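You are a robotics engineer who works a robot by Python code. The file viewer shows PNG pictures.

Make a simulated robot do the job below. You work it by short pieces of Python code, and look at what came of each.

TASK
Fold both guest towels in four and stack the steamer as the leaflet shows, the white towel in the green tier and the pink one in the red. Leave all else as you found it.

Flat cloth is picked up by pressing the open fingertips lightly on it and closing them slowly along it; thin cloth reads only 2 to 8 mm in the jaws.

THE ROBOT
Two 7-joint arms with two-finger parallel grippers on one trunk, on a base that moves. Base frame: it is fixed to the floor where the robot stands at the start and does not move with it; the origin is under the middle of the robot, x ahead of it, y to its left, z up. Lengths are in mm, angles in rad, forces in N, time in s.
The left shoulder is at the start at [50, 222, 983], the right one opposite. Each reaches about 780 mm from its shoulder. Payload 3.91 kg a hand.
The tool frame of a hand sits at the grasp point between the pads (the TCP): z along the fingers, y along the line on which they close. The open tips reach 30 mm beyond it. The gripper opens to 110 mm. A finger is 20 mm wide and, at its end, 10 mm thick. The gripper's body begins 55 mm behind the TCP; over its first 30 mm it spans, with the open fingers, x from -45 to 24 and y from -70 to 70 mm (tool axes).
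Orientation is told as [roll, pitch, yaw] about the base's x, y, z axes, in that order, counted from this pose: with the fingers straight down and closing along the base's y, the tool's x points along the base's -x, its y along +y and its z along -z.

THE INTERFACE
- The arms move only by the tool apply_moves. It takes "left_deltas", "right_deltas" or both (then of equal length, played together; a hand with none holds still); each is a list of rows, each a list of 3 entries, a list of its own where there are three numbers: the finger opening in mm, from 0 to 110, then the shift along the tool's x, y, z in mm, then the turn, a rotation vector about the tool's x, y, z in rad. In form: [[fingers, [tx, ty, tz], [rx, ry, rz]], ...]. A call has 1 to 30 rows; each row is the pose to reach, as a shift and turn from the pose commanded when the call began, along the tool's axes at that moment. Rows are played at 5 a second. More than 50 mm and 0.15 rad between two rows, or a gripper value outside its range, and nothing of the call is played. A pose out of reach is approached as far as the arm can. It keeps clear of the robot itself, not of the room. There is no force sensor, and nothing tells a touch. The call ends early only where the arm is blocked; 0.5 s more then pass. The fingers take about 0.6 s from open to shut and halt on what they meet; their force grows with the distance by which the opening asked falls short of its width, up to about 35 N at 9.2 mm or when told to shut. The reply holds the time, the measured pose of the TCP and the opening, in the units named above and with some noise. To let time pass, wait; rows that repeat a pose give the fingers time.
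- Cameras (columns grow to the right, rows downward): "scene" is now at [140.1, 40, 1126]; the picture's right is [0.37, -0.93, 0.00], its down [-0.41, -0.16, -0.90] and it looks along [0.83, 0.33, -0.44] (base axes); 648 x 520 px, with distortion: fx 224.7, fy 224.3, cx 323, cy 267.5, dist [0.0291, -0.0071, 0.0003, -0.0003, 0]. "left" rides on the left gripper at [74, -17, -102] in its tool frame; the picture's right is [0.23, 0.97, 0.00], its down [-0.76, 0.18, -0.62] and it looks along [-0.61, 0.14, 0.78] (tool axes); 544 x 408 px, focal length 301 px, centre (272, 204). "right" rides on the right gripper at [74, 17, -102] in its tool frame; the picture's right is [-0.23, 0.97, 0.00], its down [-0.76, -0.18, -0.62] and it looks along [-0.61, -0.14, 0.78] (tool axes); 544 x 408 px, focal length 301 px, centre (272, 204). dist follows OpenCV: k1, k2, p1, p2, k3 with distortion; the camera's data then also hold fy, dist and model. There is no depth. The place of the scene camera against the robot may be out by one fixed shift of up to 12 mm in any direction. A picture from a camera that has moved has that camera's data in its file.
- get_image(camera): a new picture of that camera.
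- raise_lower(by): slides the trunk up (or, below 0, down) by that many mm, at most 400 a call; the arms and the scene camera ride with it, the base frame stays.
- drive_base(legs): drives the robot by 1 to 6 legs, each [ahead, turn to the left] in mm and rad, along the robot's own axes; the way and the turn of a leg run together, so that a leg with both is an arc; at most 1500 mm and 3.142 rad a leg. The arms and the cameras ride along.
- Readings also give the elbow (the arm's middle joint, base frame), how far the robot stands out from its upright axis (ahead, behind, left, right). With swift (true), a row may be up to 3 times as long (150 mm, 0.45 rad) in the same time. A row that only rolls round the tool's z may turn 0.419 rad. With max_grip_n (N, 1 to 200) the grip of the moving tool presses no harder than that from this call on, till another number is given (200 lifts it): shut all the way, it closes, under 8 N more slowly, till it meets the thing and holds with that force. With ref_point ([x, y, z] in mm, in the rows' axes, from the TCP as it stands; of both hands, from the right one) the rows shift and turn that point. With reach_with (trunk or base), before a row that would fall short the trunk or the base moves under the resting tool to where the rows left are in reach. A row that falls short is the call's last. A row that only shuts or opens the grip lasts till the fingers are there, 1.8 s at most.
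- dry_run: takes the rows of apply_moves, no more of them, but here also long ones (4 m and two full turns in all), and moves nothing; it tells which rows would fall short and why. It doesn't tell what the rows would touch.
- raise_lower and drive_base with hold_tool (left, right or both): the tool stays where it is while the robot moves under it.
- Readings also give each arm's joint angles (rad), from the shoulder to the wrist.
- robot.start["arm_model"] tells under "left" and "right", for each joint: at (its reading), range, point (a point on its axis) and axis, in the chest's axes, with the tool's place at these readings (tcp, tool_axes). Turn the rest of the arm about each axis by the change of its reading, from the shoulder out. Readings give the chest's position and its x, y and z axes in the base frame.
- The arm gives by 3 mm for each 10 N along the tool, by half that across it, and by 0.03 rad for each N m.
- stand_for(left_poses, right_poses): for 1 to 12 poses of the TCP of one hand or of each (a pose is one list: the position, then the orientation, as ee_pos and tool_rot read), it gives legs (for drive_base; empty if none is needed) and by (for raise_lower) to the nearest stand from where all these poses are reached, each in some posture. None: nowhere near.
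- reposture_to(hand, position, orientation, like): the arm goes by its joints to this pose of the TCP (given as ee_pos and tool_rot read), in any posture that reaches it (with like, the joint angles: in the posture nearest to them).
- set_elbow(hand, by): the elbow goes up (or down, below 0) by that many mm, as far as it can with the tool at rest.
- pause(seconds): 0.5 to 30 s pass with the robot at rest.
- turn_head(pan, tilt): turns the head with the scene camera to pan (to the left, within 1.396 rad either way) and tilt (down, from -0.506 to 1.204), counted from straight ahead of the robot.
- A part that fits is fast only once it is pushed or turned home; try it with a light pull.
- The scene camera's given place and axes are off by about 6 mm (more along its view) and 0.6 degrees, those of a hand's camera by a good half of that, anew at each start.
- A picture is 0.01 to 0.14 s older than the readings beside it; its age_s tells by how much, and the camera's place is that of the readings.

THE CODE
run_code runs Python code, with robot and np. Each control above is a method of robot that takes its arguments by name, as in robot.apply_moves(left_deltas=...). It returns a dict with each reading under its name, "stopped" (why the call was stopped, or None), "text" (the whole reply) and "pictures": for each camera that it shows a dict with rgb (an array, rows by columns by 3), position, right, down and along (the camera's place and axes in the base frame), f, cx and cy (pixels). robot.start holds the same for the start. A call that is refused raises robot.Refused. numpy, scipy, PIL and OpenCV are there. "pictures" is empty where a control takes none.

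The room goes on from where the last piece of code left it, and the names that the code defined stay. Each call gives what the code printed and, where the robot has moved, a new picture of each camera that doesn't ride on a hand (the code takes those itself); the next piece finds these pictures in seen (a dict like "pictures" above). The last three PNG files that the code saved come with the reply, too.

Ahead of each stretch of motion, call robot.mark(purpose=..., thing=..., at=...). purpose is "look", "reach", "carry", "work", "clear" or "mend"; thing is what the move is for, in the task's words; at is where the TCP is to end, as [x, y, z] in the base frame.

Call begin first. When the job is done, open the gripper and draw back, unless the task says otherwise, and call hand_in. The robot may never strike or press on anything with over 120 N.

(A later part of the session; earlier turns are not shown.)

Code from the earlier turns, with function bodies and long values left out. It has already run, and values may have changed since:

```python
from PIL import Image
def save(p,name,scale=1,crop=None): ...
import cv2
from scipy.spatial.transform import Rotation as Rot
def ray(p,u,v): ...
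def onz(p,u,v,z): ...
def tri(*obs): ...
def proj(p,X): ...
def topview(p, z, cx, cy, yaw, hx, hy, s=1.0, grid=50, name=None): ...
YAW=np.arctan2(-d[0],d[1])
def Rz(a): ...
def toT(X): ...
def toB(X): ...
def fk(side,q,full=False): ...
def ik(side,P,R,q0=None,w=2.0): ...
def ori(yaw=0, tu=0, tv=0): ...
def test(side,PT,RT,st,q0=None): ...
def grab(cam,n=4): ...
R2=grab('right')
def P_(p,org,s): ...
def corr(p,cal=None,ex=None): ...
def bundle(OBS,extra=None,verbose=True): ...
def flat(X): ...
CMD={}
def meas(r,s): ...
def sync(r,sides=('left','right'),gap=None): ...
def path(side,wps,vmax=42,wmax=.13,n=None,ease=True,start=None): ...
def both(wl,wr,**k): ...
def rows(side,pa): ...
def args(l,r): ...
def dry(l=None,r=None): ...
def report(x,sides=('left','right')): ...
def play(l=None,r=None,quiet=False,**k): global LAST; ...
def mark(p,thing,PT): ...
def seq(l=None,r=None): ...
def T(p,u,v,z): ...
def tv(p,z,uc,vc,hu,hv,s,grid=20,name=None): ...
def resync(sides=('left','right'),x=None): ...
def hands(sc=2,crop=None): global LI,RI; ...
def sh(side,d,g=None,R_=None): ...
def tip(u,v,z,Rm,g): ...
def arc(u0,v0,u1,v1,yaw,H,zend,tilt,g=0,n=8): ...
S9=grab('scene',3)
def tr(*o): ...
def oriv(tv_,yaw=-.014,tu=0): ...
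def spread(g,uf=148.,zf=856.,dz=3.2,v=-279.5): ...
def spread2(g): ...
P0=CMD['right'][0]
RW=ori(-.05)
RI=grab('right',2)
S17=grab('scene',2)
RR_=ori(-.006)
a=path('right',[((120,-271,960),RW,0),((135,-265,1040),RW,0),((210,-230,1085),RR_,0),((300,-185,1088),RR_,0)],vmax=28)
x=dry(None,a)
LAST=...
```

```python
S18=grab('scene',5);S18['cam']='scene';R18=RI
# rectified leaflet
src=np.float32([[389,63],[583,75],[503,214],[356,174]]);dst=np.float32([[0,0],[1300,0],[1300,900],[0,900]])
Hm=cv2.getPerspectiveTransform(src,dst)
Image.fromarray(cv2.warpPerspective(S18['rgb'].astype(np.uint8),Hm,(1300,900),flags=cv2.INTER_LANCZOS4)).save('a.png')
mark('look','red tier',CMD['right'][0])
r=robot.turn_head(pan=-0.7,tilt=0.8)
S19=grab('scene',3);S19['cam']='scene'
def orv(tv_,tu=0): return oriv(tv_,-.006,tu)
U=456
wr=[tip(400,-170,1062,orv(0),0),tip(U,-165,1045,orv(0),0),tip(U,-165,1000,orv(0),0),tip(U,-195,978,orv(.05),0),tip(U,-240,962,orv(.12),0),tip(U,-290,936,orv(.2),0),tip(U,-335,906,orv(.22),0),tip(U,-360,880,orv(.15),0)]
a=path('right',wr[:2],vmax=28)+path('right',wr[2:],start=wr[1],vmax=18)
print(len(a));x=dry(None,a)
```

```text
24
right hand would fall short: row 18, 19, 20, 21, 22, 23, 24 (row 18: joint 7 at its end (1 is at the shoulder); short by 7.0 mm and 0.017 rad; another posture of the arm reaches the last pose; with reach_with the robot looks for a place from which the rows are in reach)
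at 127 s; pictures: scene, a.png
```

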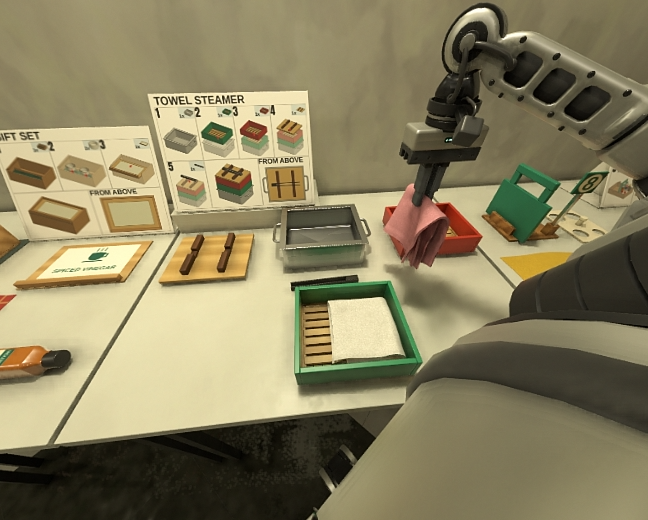

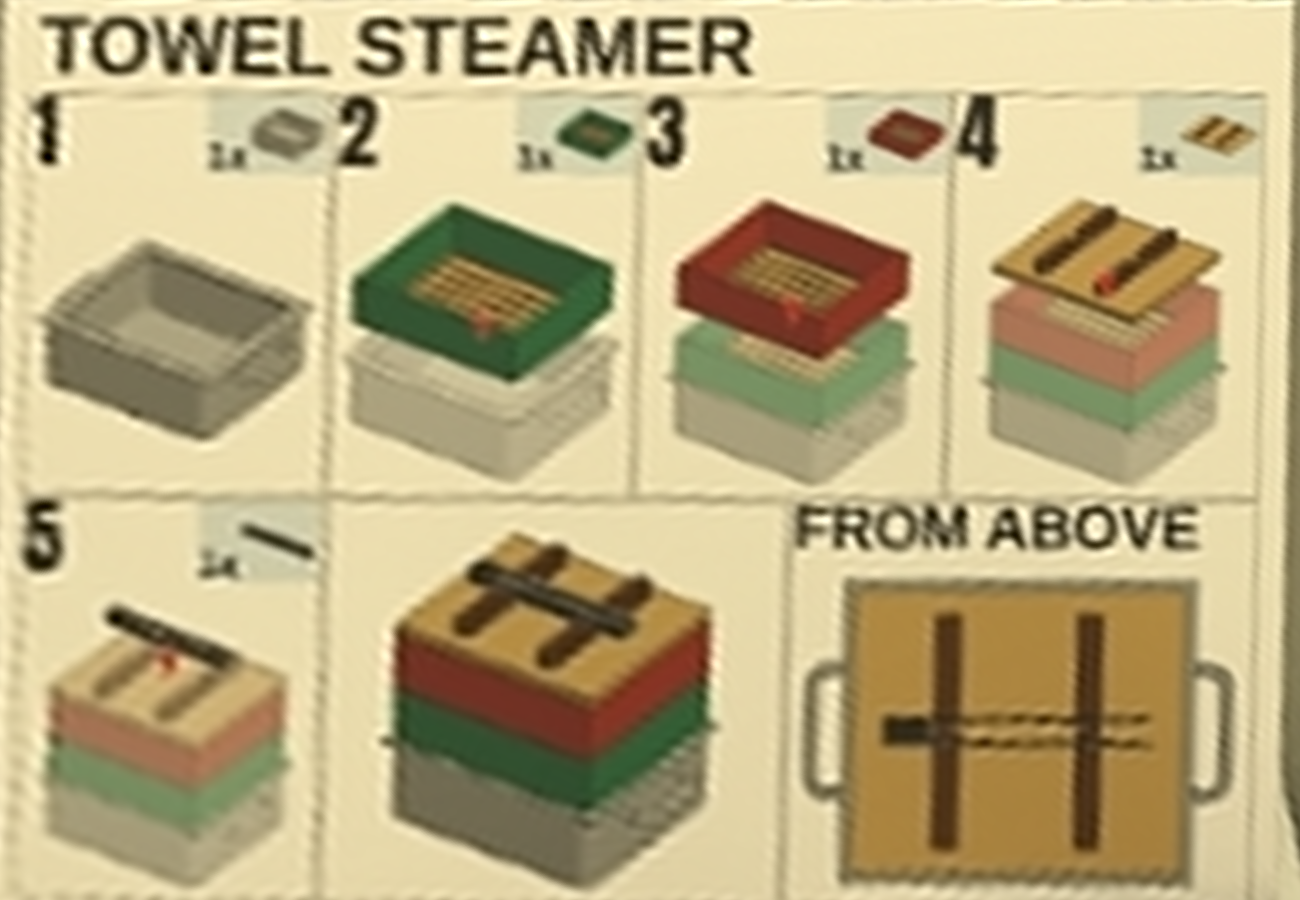

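```python
save(S19,'a.png',6,(370,150,570,290))
for q in [(14,398),(45,390),(165,522),(150,545),(72,292),(160,330)]: print(q,T(R18,q[0]/2,q[1]/2,858))
print(T(R18,136/2,356/2,915.6))
for q in [(483,218),(503,238),(557,237)]:print(T(S19,*q,858))
def orp(tv_,tu=0): return Rz(-.006)@ori(np.pi,tu,tv_)
U=440
wr=[tip(350,-270,1068,ori(-1.05),0),tip(405,-380,1068,ori(-2.1),0),tip(U,-460,1050,orp(-.2),0),tip(U,-463,1000,orp(-.22),0),tip(U,-435,978,orp(-.22),0),tip(U,-390,962,orp(-.22),0),tip(U,-340,936,orp(-.24),0),tip(U,-297,906,orp(-.24),0),tip(U,-272,880,orp(-.18),0)]
a=path('right',wr[:3],vmax=28,wmax=.145)+path('right',wr[3:],start=wr[2],vmax=18)
print(len(a));x=dry(None,a[::2]+[a[-1]])
```

```text
(14, 398) [ 394.545 -574.34   858.   ]
(45, 390) [ 393.663 -548.813  858.   ]
(165, 522) [ 531.534 -551.824  858.   ]
(150, 545) [ 554.351 -581.915  858.   ]
(72, 292) [ 334.483 -479.406  858.   ]
(160, 330) [ 370.263 -444.23   858.   ]
[ 357.631 -417.94   915.6  ]
[ 519.637 -550.938  858.   ]
[ 410.609 -544.992  858.   ]
[ 396.16  -702.069  858.   ]
40
right hand would fall short: row 12 (row 12: joint 7 at its end (1 is at the shoulder); short by 9.0 mm and 3.648 rad; another posture of the arm reaches the last pose; with reach_with the robot looks for a place from which the rows are in reach)
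at 127 s; pictures: scene, a.png
```

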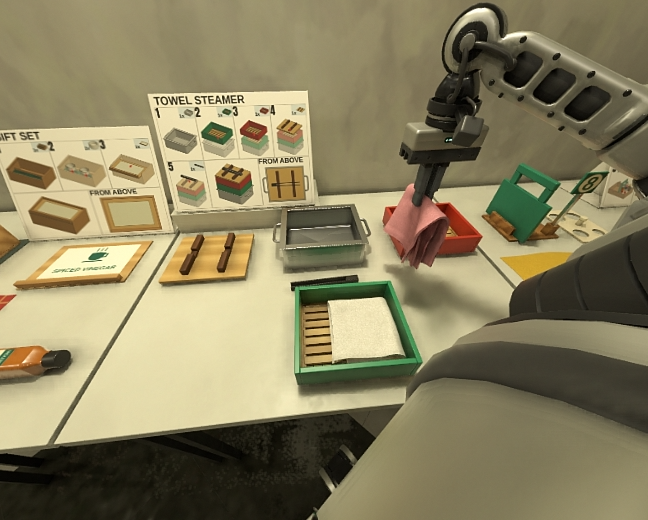

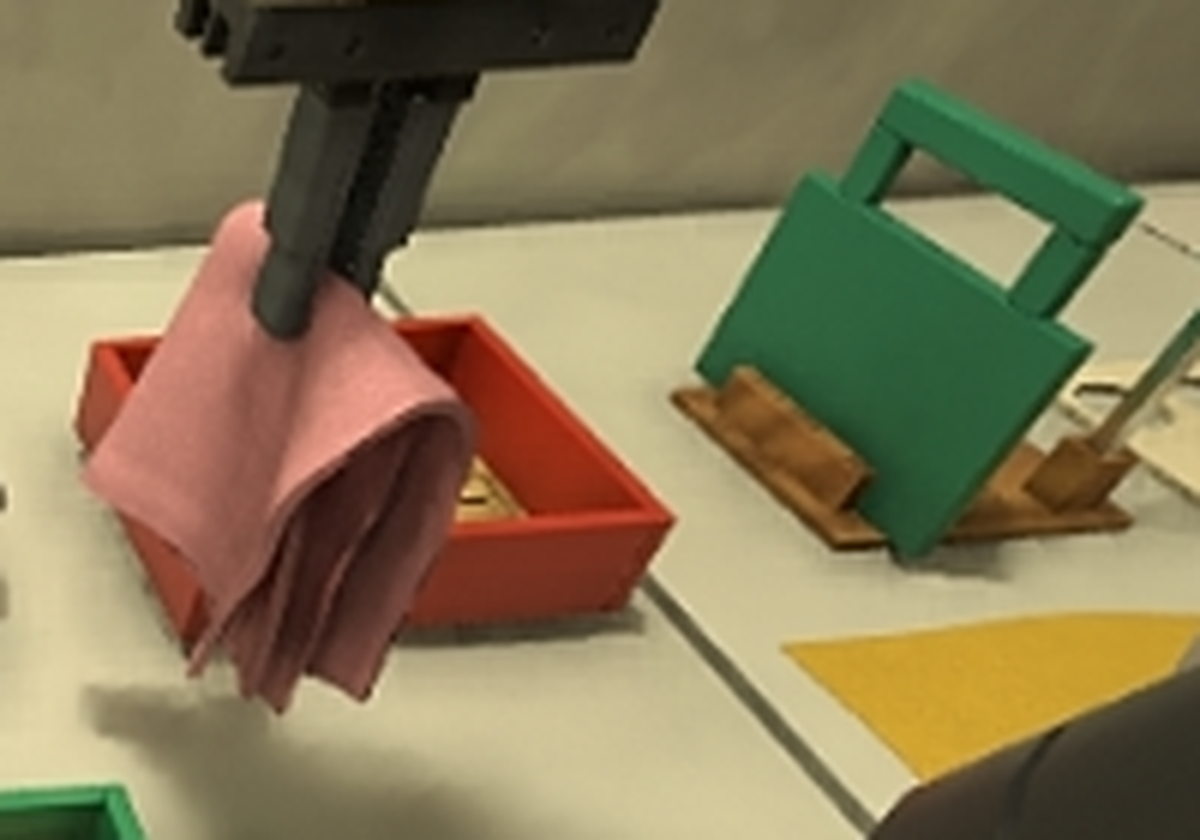

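```python
def rows(side,pa):
    P0,Rc,_=CMD[side];out=[];prev=np.zeros(3)
    for P,Rm,g in pa:
        rv=Rot.from_matrix(Rc.T@Rm).as_rotvec();n=np.linalg.norm(rv)
        if n>1:
            alt=rv*(1-2*np.pi/n)
            if np.linalg.norm(alt-prev)<np.linalg.norm(rv-prev):rv=alt
        prev=rv
        out.append([float(np.clip(g,0,110)),[float(x) for x in Rc.T@(np.array(P)-P0)],[float(x) for x in rv]])
    return out
x=dry(None,a[::2]+[a[-1]])
a1=path('right',wr[:4],vmax=28,wmax=.14)
x2=dry(None,a1);print(len(a1))
if x['text'].startswith('every') and x2['text'].startswith('every'):
    mark('carry','pink towel',wr[-1][0])
    play(None,a1)
    RI=grab('right',2);RI['cam']='right';save(RI,'r.png',2)
    S20=grab('scene',2);S20['cam']='scene';save(S20,'a.png',6,(370,130,570,290))
```

```text
every row is in reach
every row is in reach
26
right at [ 440.7 -456.7 1027.7] err [ 0.6 -0.3 -1.6] rot [ 0.002 -0.002 -0.002] gap 8.3 q [ 1.63  1.49 -1.51  0.7  -1.88  1.61 -0.2 ] elb [ 161. -341. 1195.]
t 132.2 stopped None chest [-205.2   35.1 1188.4]
at 133 s; pictures: scene, r.png, a.png
```

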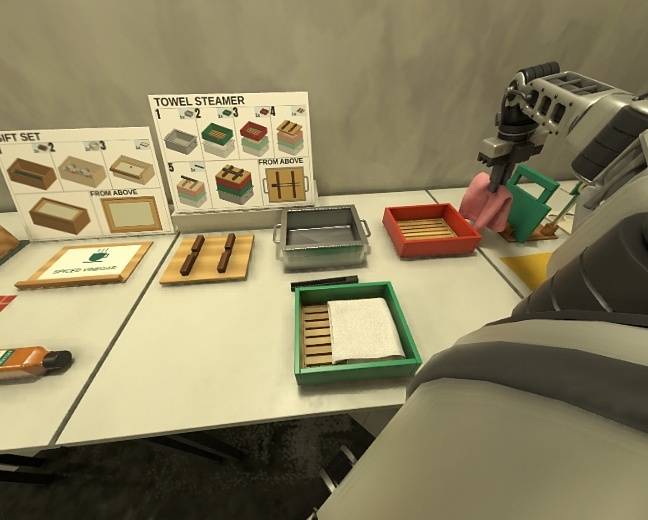

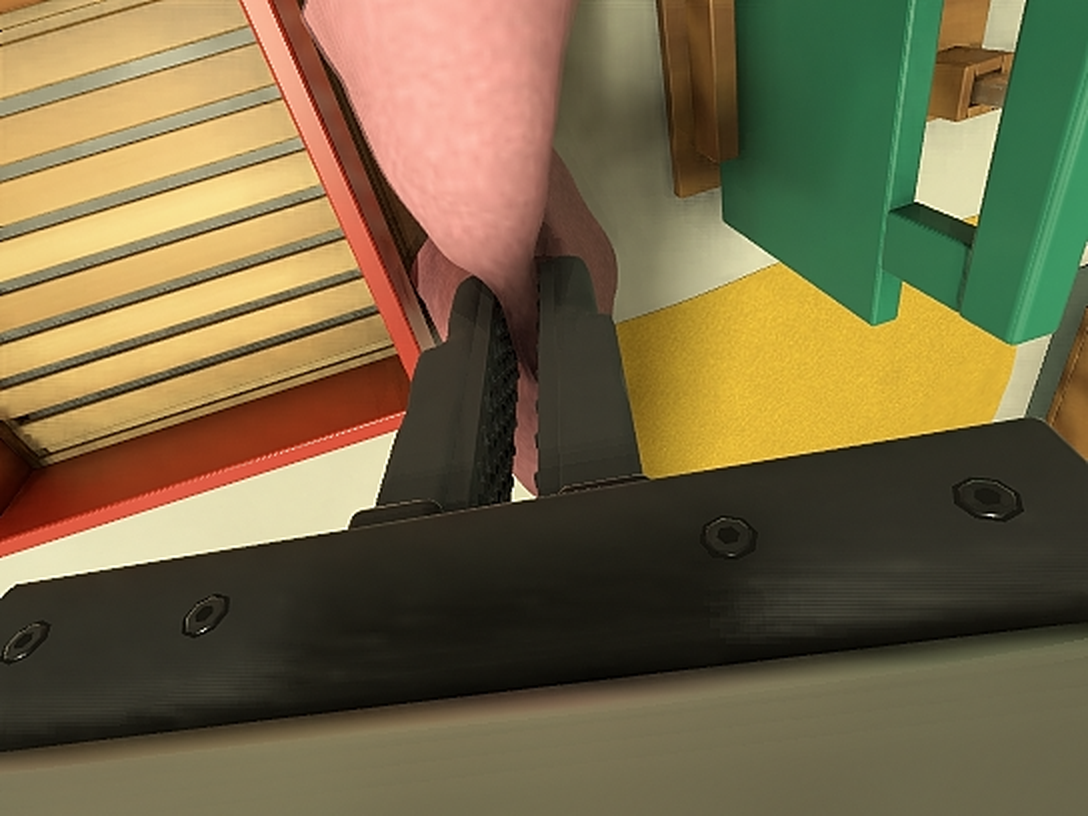

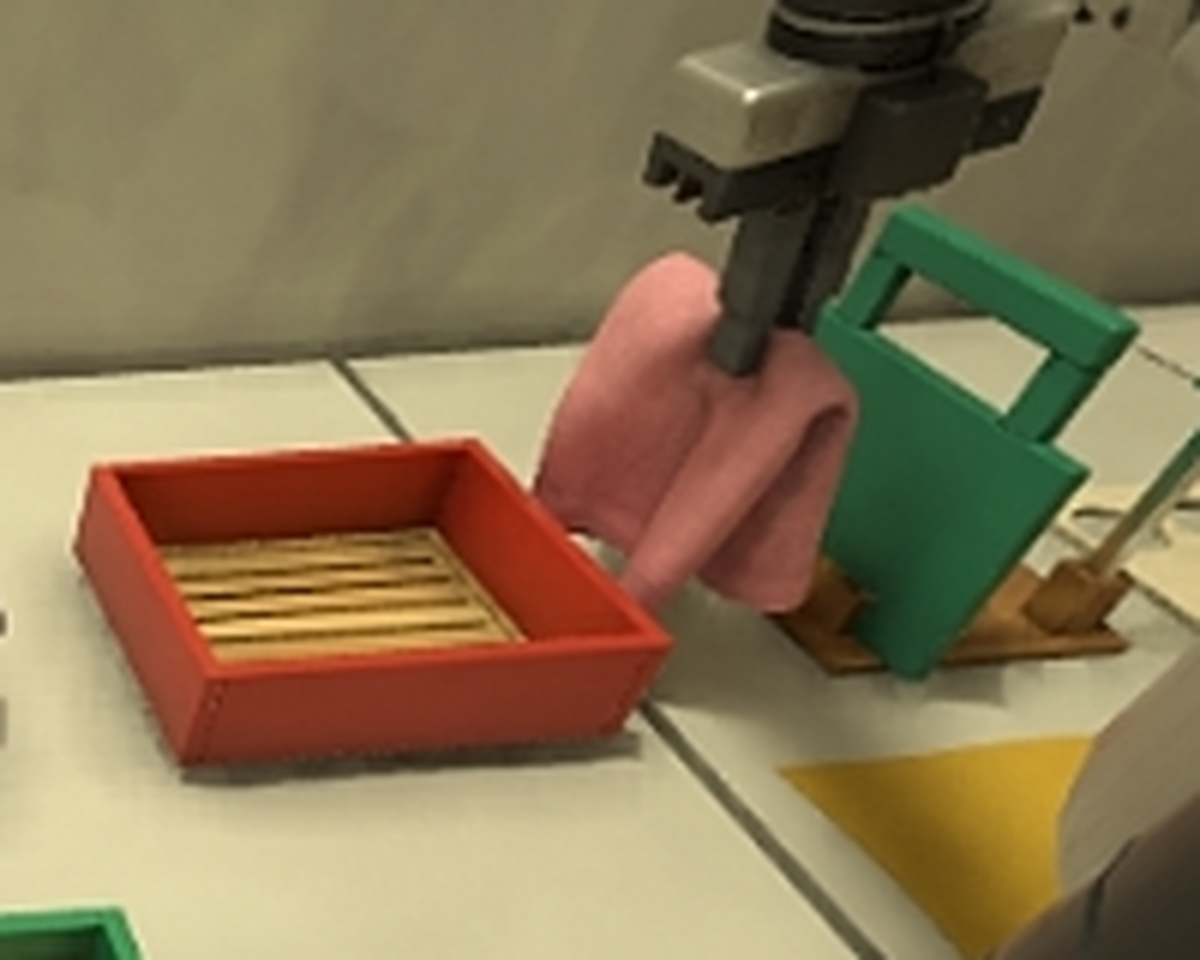

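```python
wr2=[tip(U,-435,978,orp(-.22),0),tip(U,-390,962,orp(-.22),0),tip(U,-340,938,orp(-.24),0),tip(U,-297,914,orp(-.26),0),tip(U,-272,892,orp(-.26),0)]
a=path('right',wr2,vmax=18)
x=dry(None,a)
if x['text'].startswith('every'):
    play(None,a)
    RI=grab('right',2);RI['cam']='right';save(RI,'r.png',2)
    S20=grab('scene',2);S20['cam']='scene';save(S20,'a.png',8,(365,160,505,275))
```

```text
every row is in reach
right at [ 439.4 -264.1  921.4] err [-0.7  0.2  0.4] rot [ 0.008  0.004 -0.001] gap 8.3 q [ 1.52  1.4  -1.79  1.27 -1.72  1.44  0.51] elb [ 181. -320. 1179.]
t 136.0 stopped None chest [-205.7   33.9 1185.2]
at 136 s; pictures: scene, r.png, a.png
```

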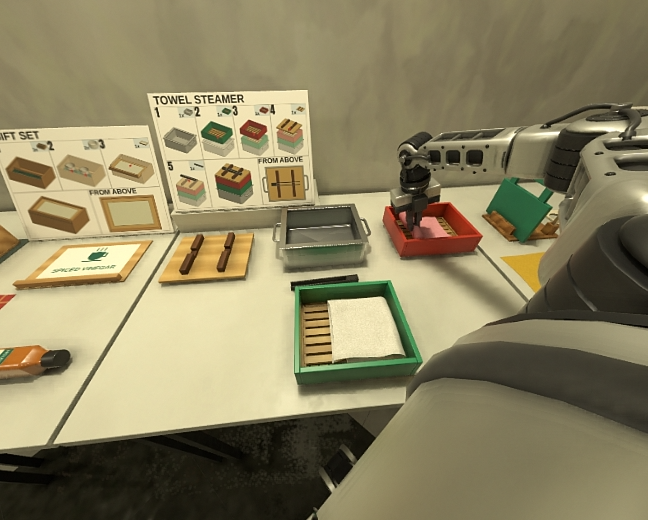

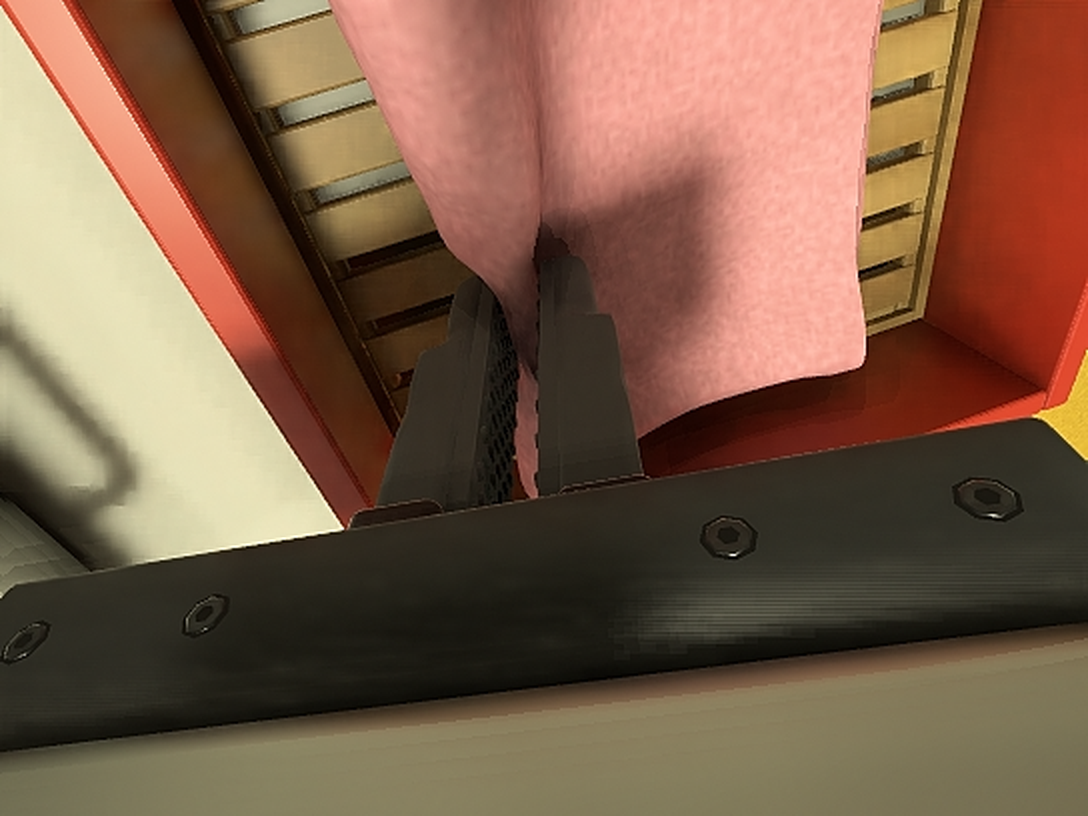

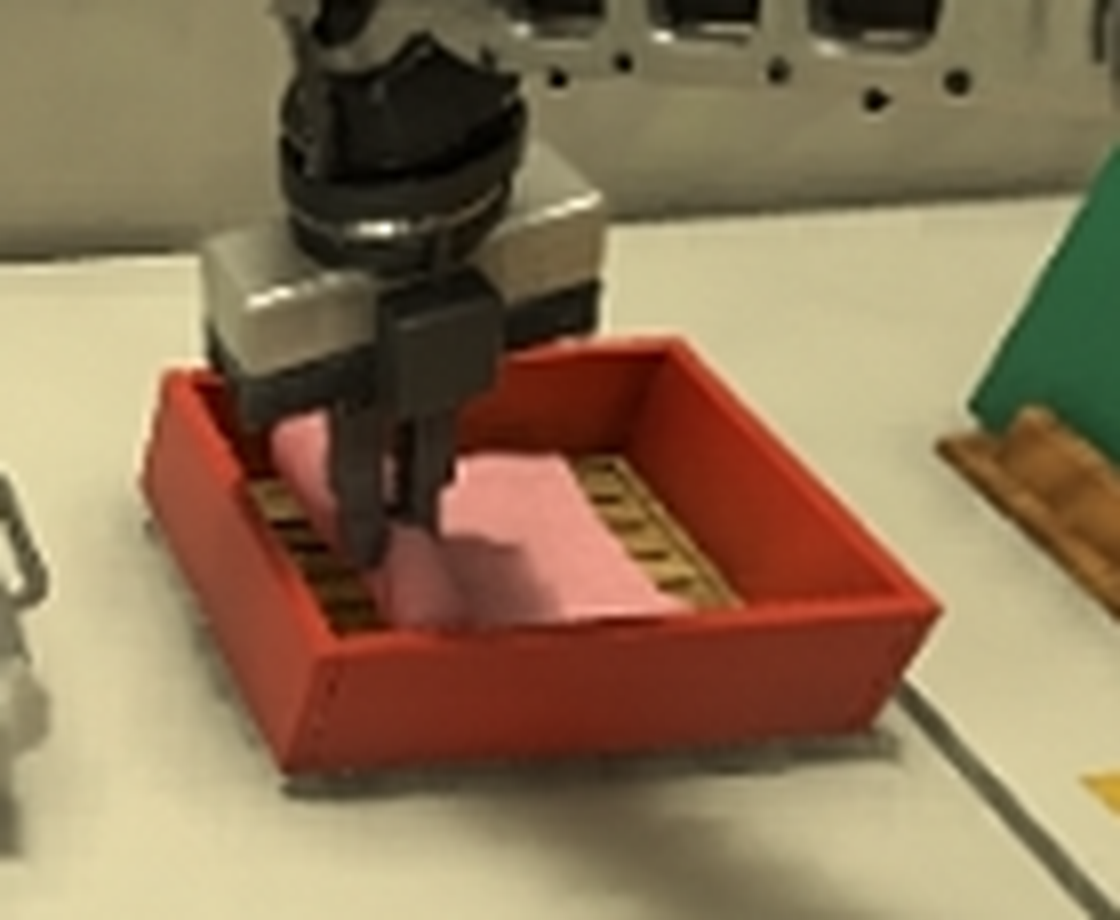

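```python
a=path('right',[tip(U,-267,877,orp(-.2),0)],vmax=8,wmax=.08)
p1=a[-1]
b=[(p1[0]+np.array(d),p1[1],g) for d,g in [((0,0,1),17),((0,-1,7),28),((0,0,24),32)]]
b+=path('right',[((448,-300,1010),orp(0),40)],start=b[-1],vmax=30)
x=dry(None,a+b)
if x['text'].startswith('every'):
    play(None,a,quiet=True)
    mark('clear','pink towel',b[-1][0])
    play(None,b)
    RI=grab('right',2);RI['cam']='right';save(RI,'r.png',2)
    S21=grab('scene',3);S21['cam']='scene';save(S21,'a.png',8,(365,160,505,275))
    tv(RI,875,448,-316,110,130,4,name='l.png')
```

```text
every row is in reach
right at [ 448.6 -302.4 1008.9] err [ 0.6 -2.4 -1.1] rot [ 0.004  0.001 -0.001] gap 39.6 q [ 1.65  1.49 -1.61  1.1  -1.58  1.61  0.21] elb [ 162. -343. 1184.]
t 139.1 stopped None chest [-205.8   34.  1185.2]
at 139 s; pictures: scene, r.png, a.png, l.png
```

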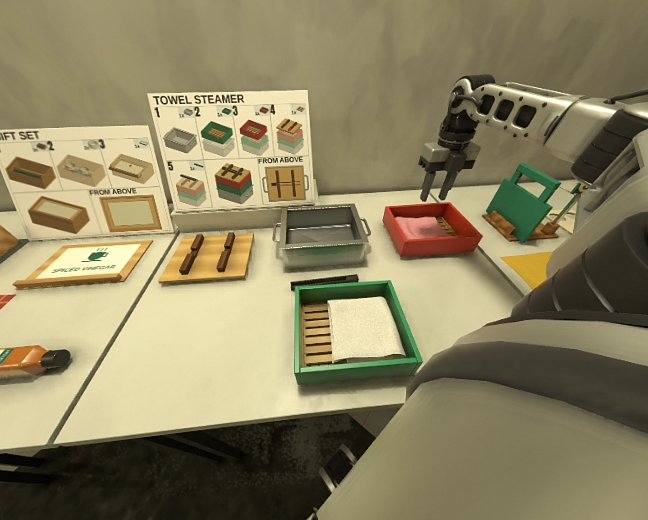

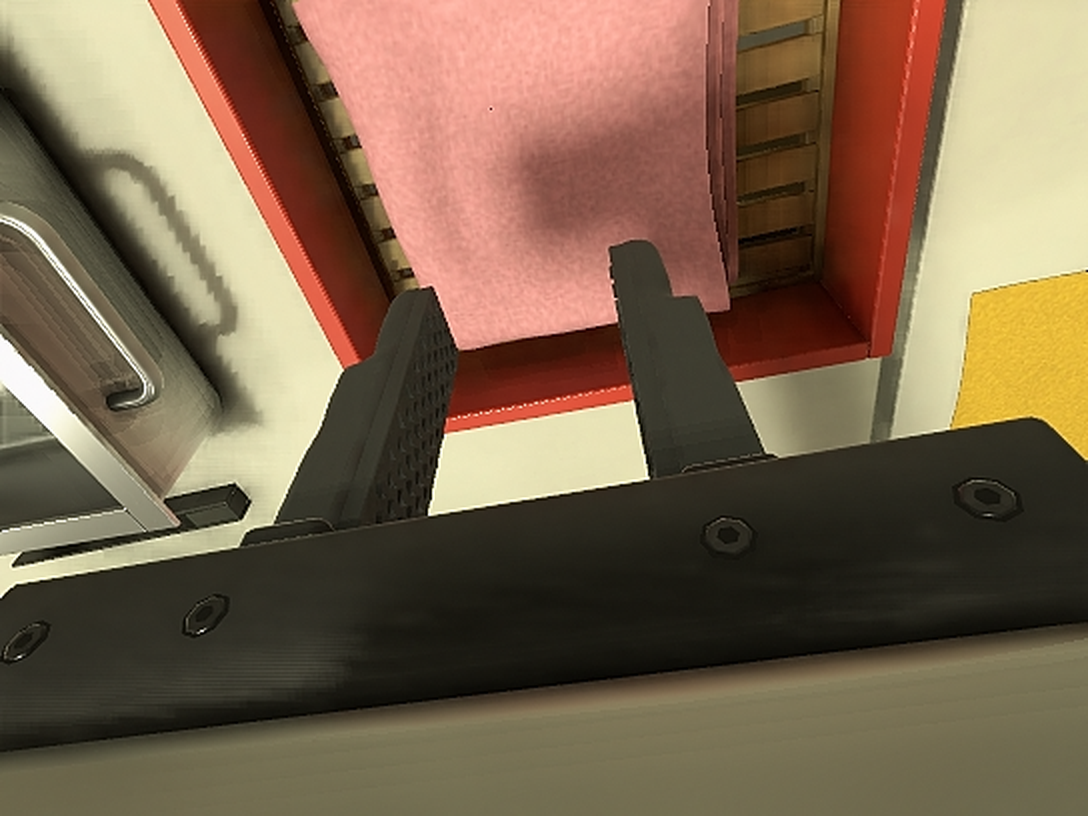

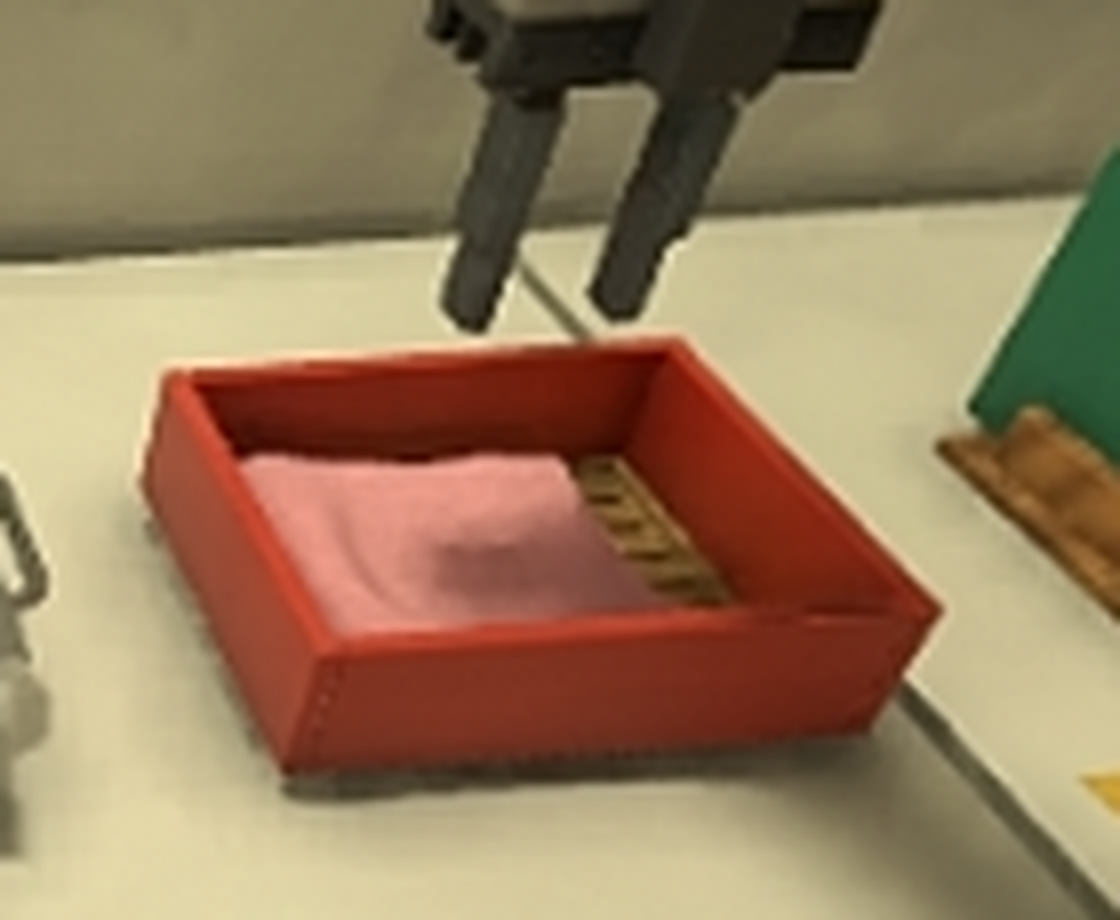

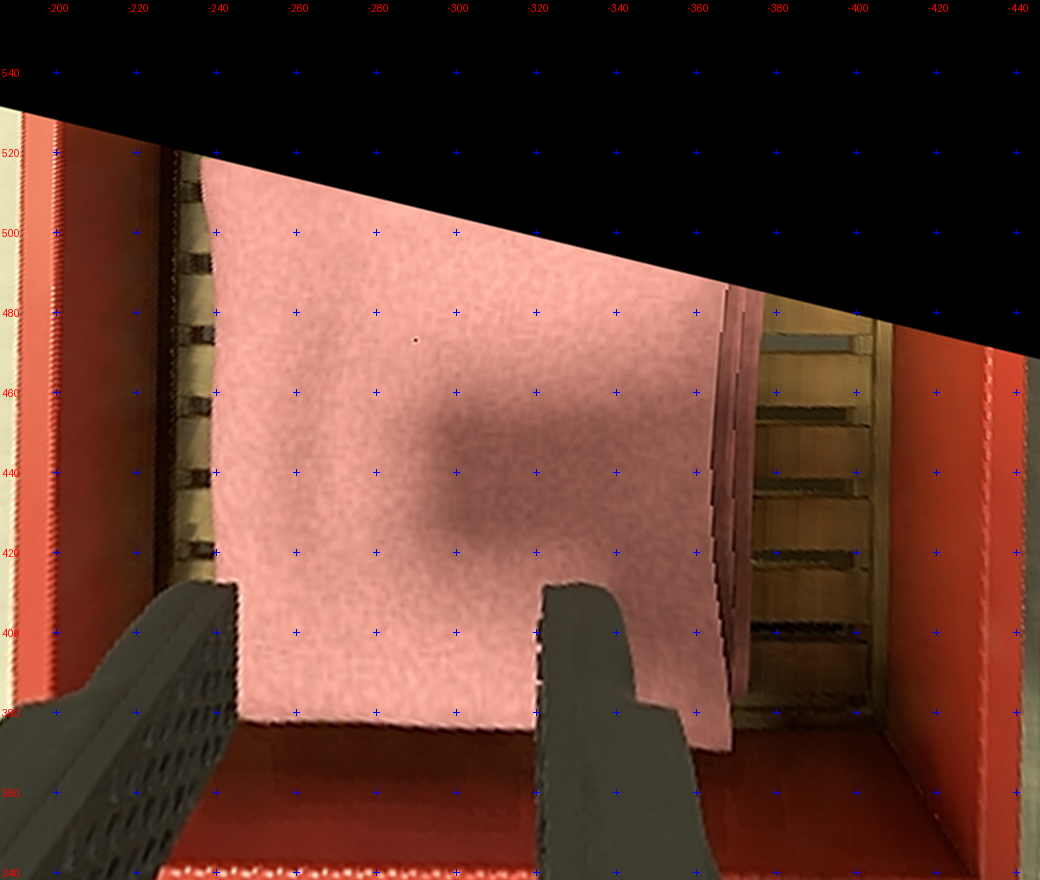

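```python
R21=RI
def sheet(ims,name,cols=2):
    w,hh=ims[0].size;rows_=(len(ims)+cols-1)//cols
    im=Image.new('RGB',(w*cols,hh*rows_))
    for i,x in enumerate(ims):im.paste(x,((i%cols)*w,(i//cols)*hh))
    im.save(name)
sheet([tv(p_,929.7,447,0,115,145,2.5) for p_ in (R2,R18,S21,S9)],'a.png')
sheet([tv(p_,915.6,147,-25,105,120,3) for p_ in (S21,S18)],'b.png')
```

```text
at 139 s; pictures: a.png, b.png
```

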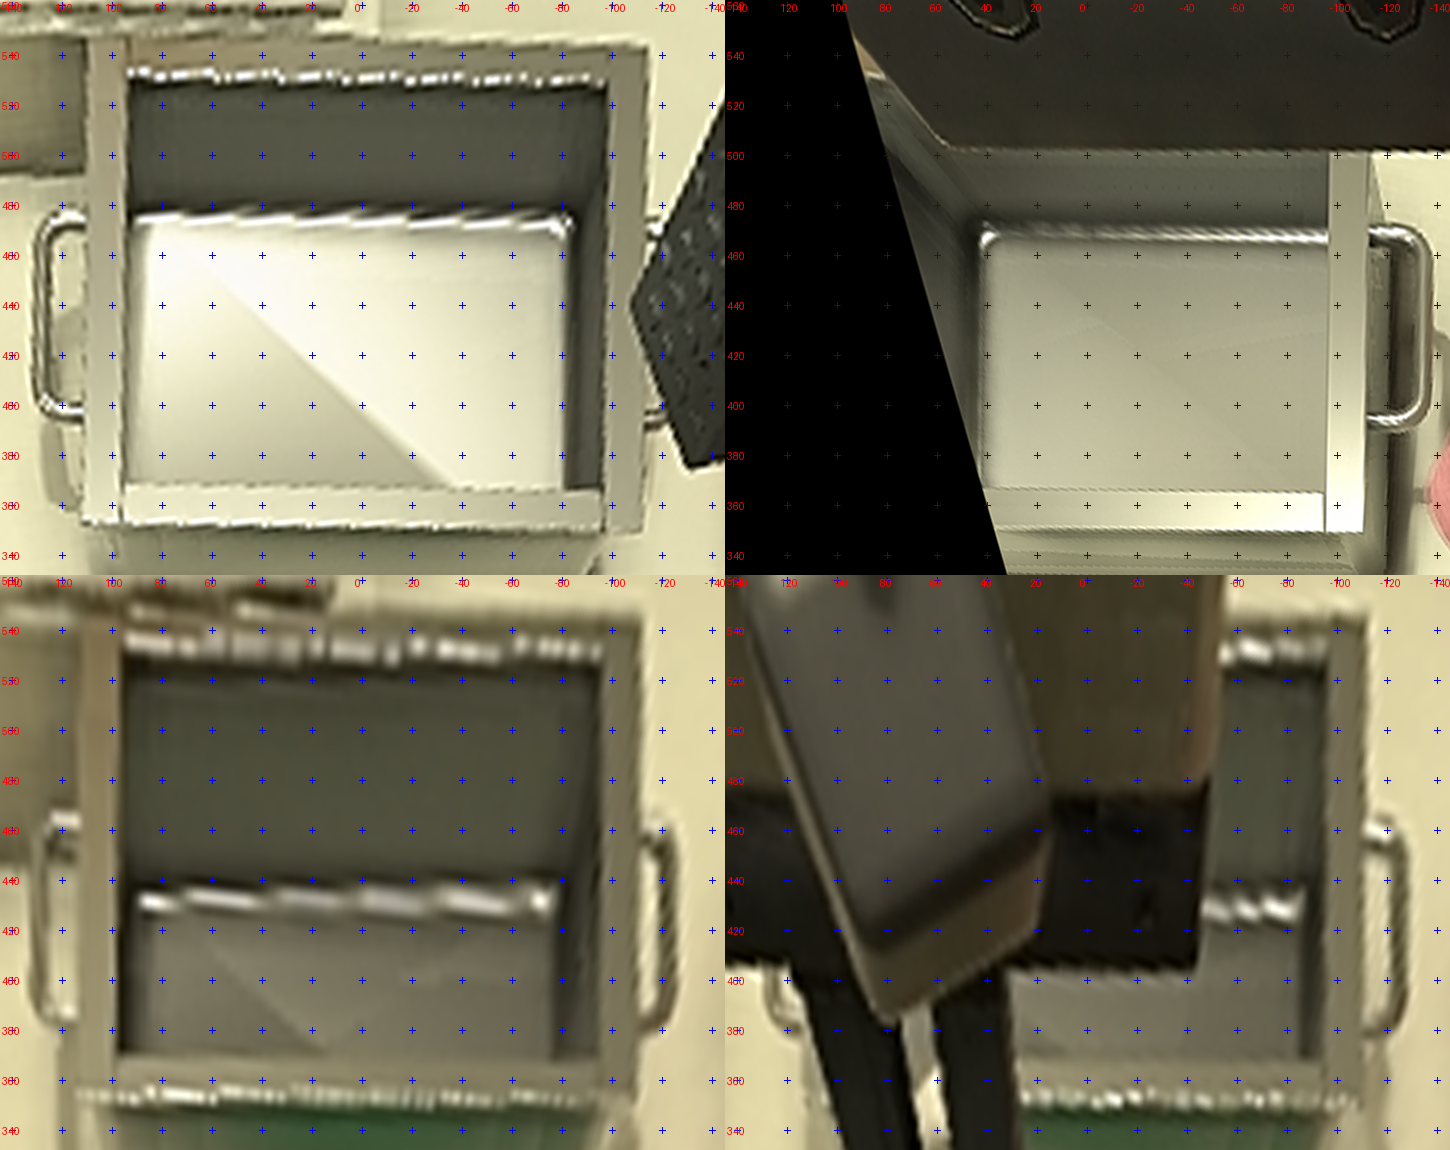

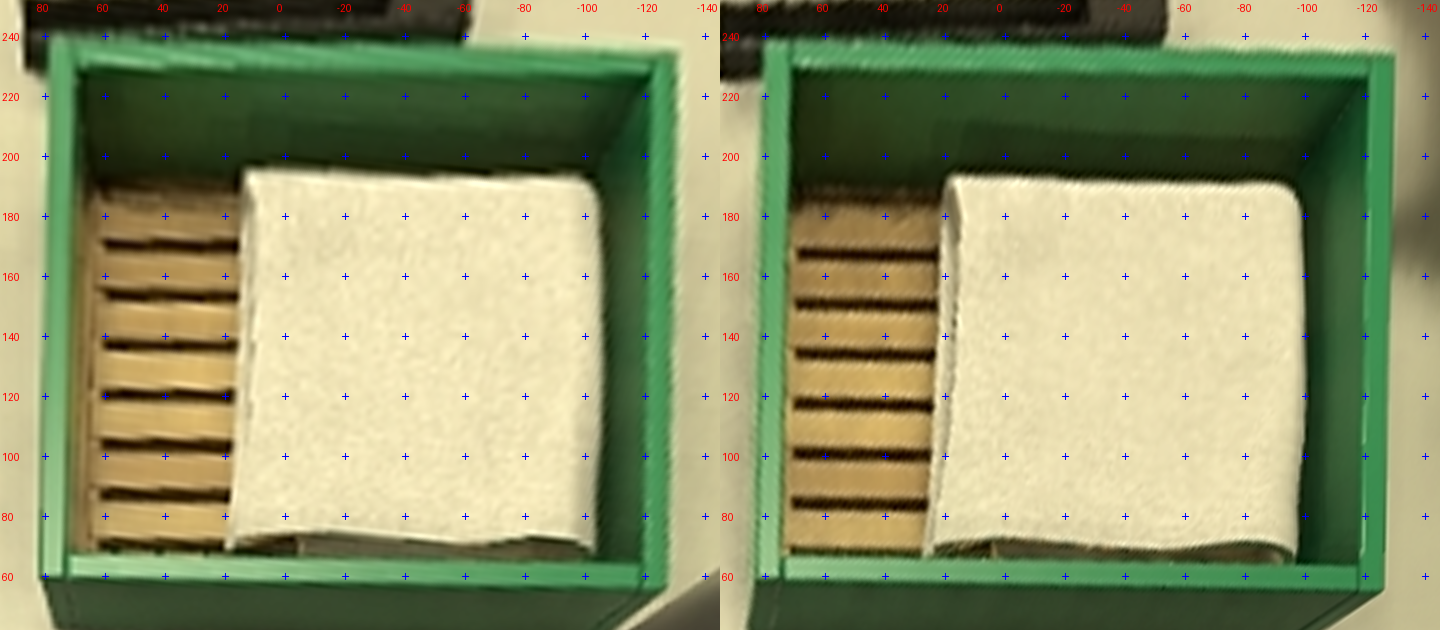

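```python
def oy(y): return ori(np.pi+y)
RGp=oy(-.018)
wr=[((300,-100,1015),RGp,34),((165,62,990),RGp,32),((148.6,75.5,950),RGp,30),((148.6,75.5,911),RGp,30)]
a=path('right',wr[:3],vmax=40)+path('right',wr[3:],start=wr[2],vmax=16)
x=dry(None,a+[((148.6,75.5,1010),RGp,0),((449.5,99.6,1010),oy(-.015),0),((449.5,99.6,979),oy(-.015),0)])
if x['text'].startswith('every'):
    mark('reach','green tier',wr[-1][0])
    play(None,a)
    RI=grab('right',2);RI['cam']='right';save(RI,'r.png',2)
    tv(RI,915.6,120,40,80,110,5,grid=10,name='l.png')
```

```text
every row is in reach
right at [149.   76.7 911.8] err [0.4 1.2 0.8] rot [ 0.004  0.003 -0.004] gap 29.6 q [ 1.44  0.89 -1.76  2.26 -1.82  1.4   2.02] elb [ 250. -190. 1155.]
t 143.1 stopped None chest [-205.7   34.2 1182.1]
at 143 s; pictures: scene, r.png, l.png
```

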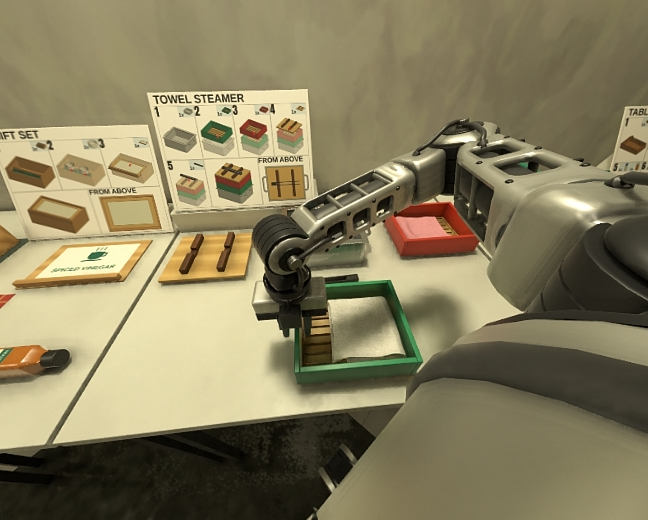

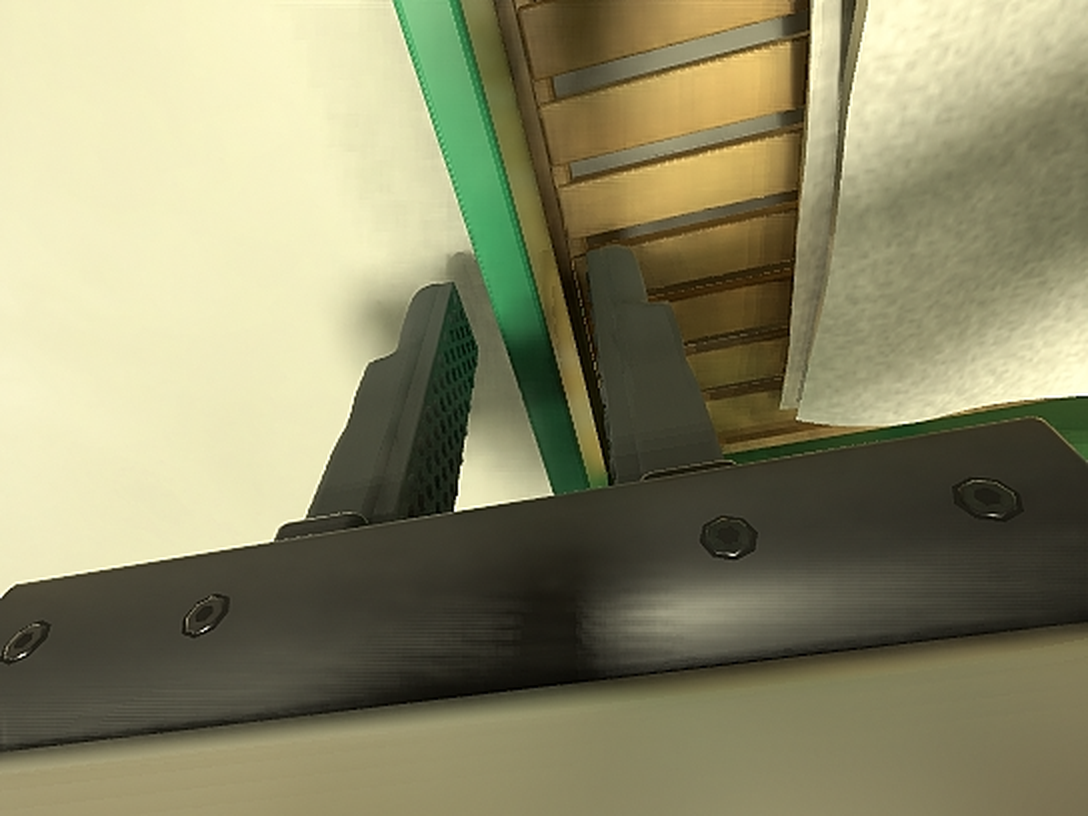

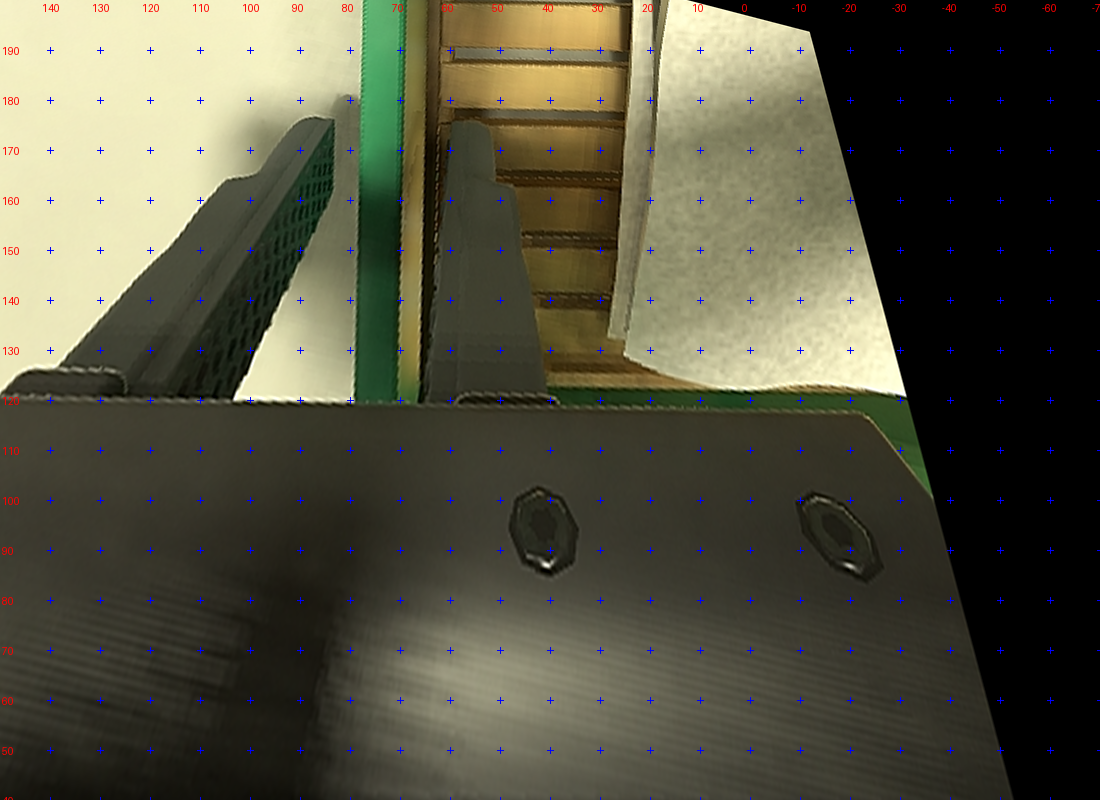

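```python
RG0=RI
S22=grab('scene',3);S22['cam']='scene'
mark('carry','green tier',(449.5,99.6,979))
play(None,[sh('right',(0,-.5,0),14),sh('right',(0,-.5,0),0),sh('right',(0,-.5,0),0)])
RG1=grab('right',2);RG1['cam']='right';G1=meas(LAST,'right')
a=path('right',[((150,75,960),RGp,0),((185,80,1005),RGp,0),((235,84,1015),RGp,0)],vmax=22)
play(None,a)
RG2=grab('right',2);RG2['cam']='right';save(RG2,'r.png',2)
S23=grab('scene',3);S23['cam']='scene';save(S23,'a.png',5,(240,170,460,350))
```

```text
right at [147.   74.4 912.8] err [-1.6 -0.6  1.8] rot [ 0.002  0.001 -0.004] gap 8.7 q [ 1.45  0.89 -1.76  2.27 -1.81  1.4   2.02] elb [ 251. -192. 1159.]
t 144.3 stopped None chest [-205.8   34.2 1182.1]
right at [ 236.1   83.8 1016. ] err [ 1.1 -0.2  1. ] rot [ 0.003 -0.001 -0.002] gap 8.7 q [ 1.66  0.94 -1.6   2.03 -1.51  1.59  1.7 ] elb [ 246. -205. 1196.]
t 146.6 stopped None chest [-205.7   34.1 1182. ]
at 147 s; pictures: scene, r.png, a.png
```

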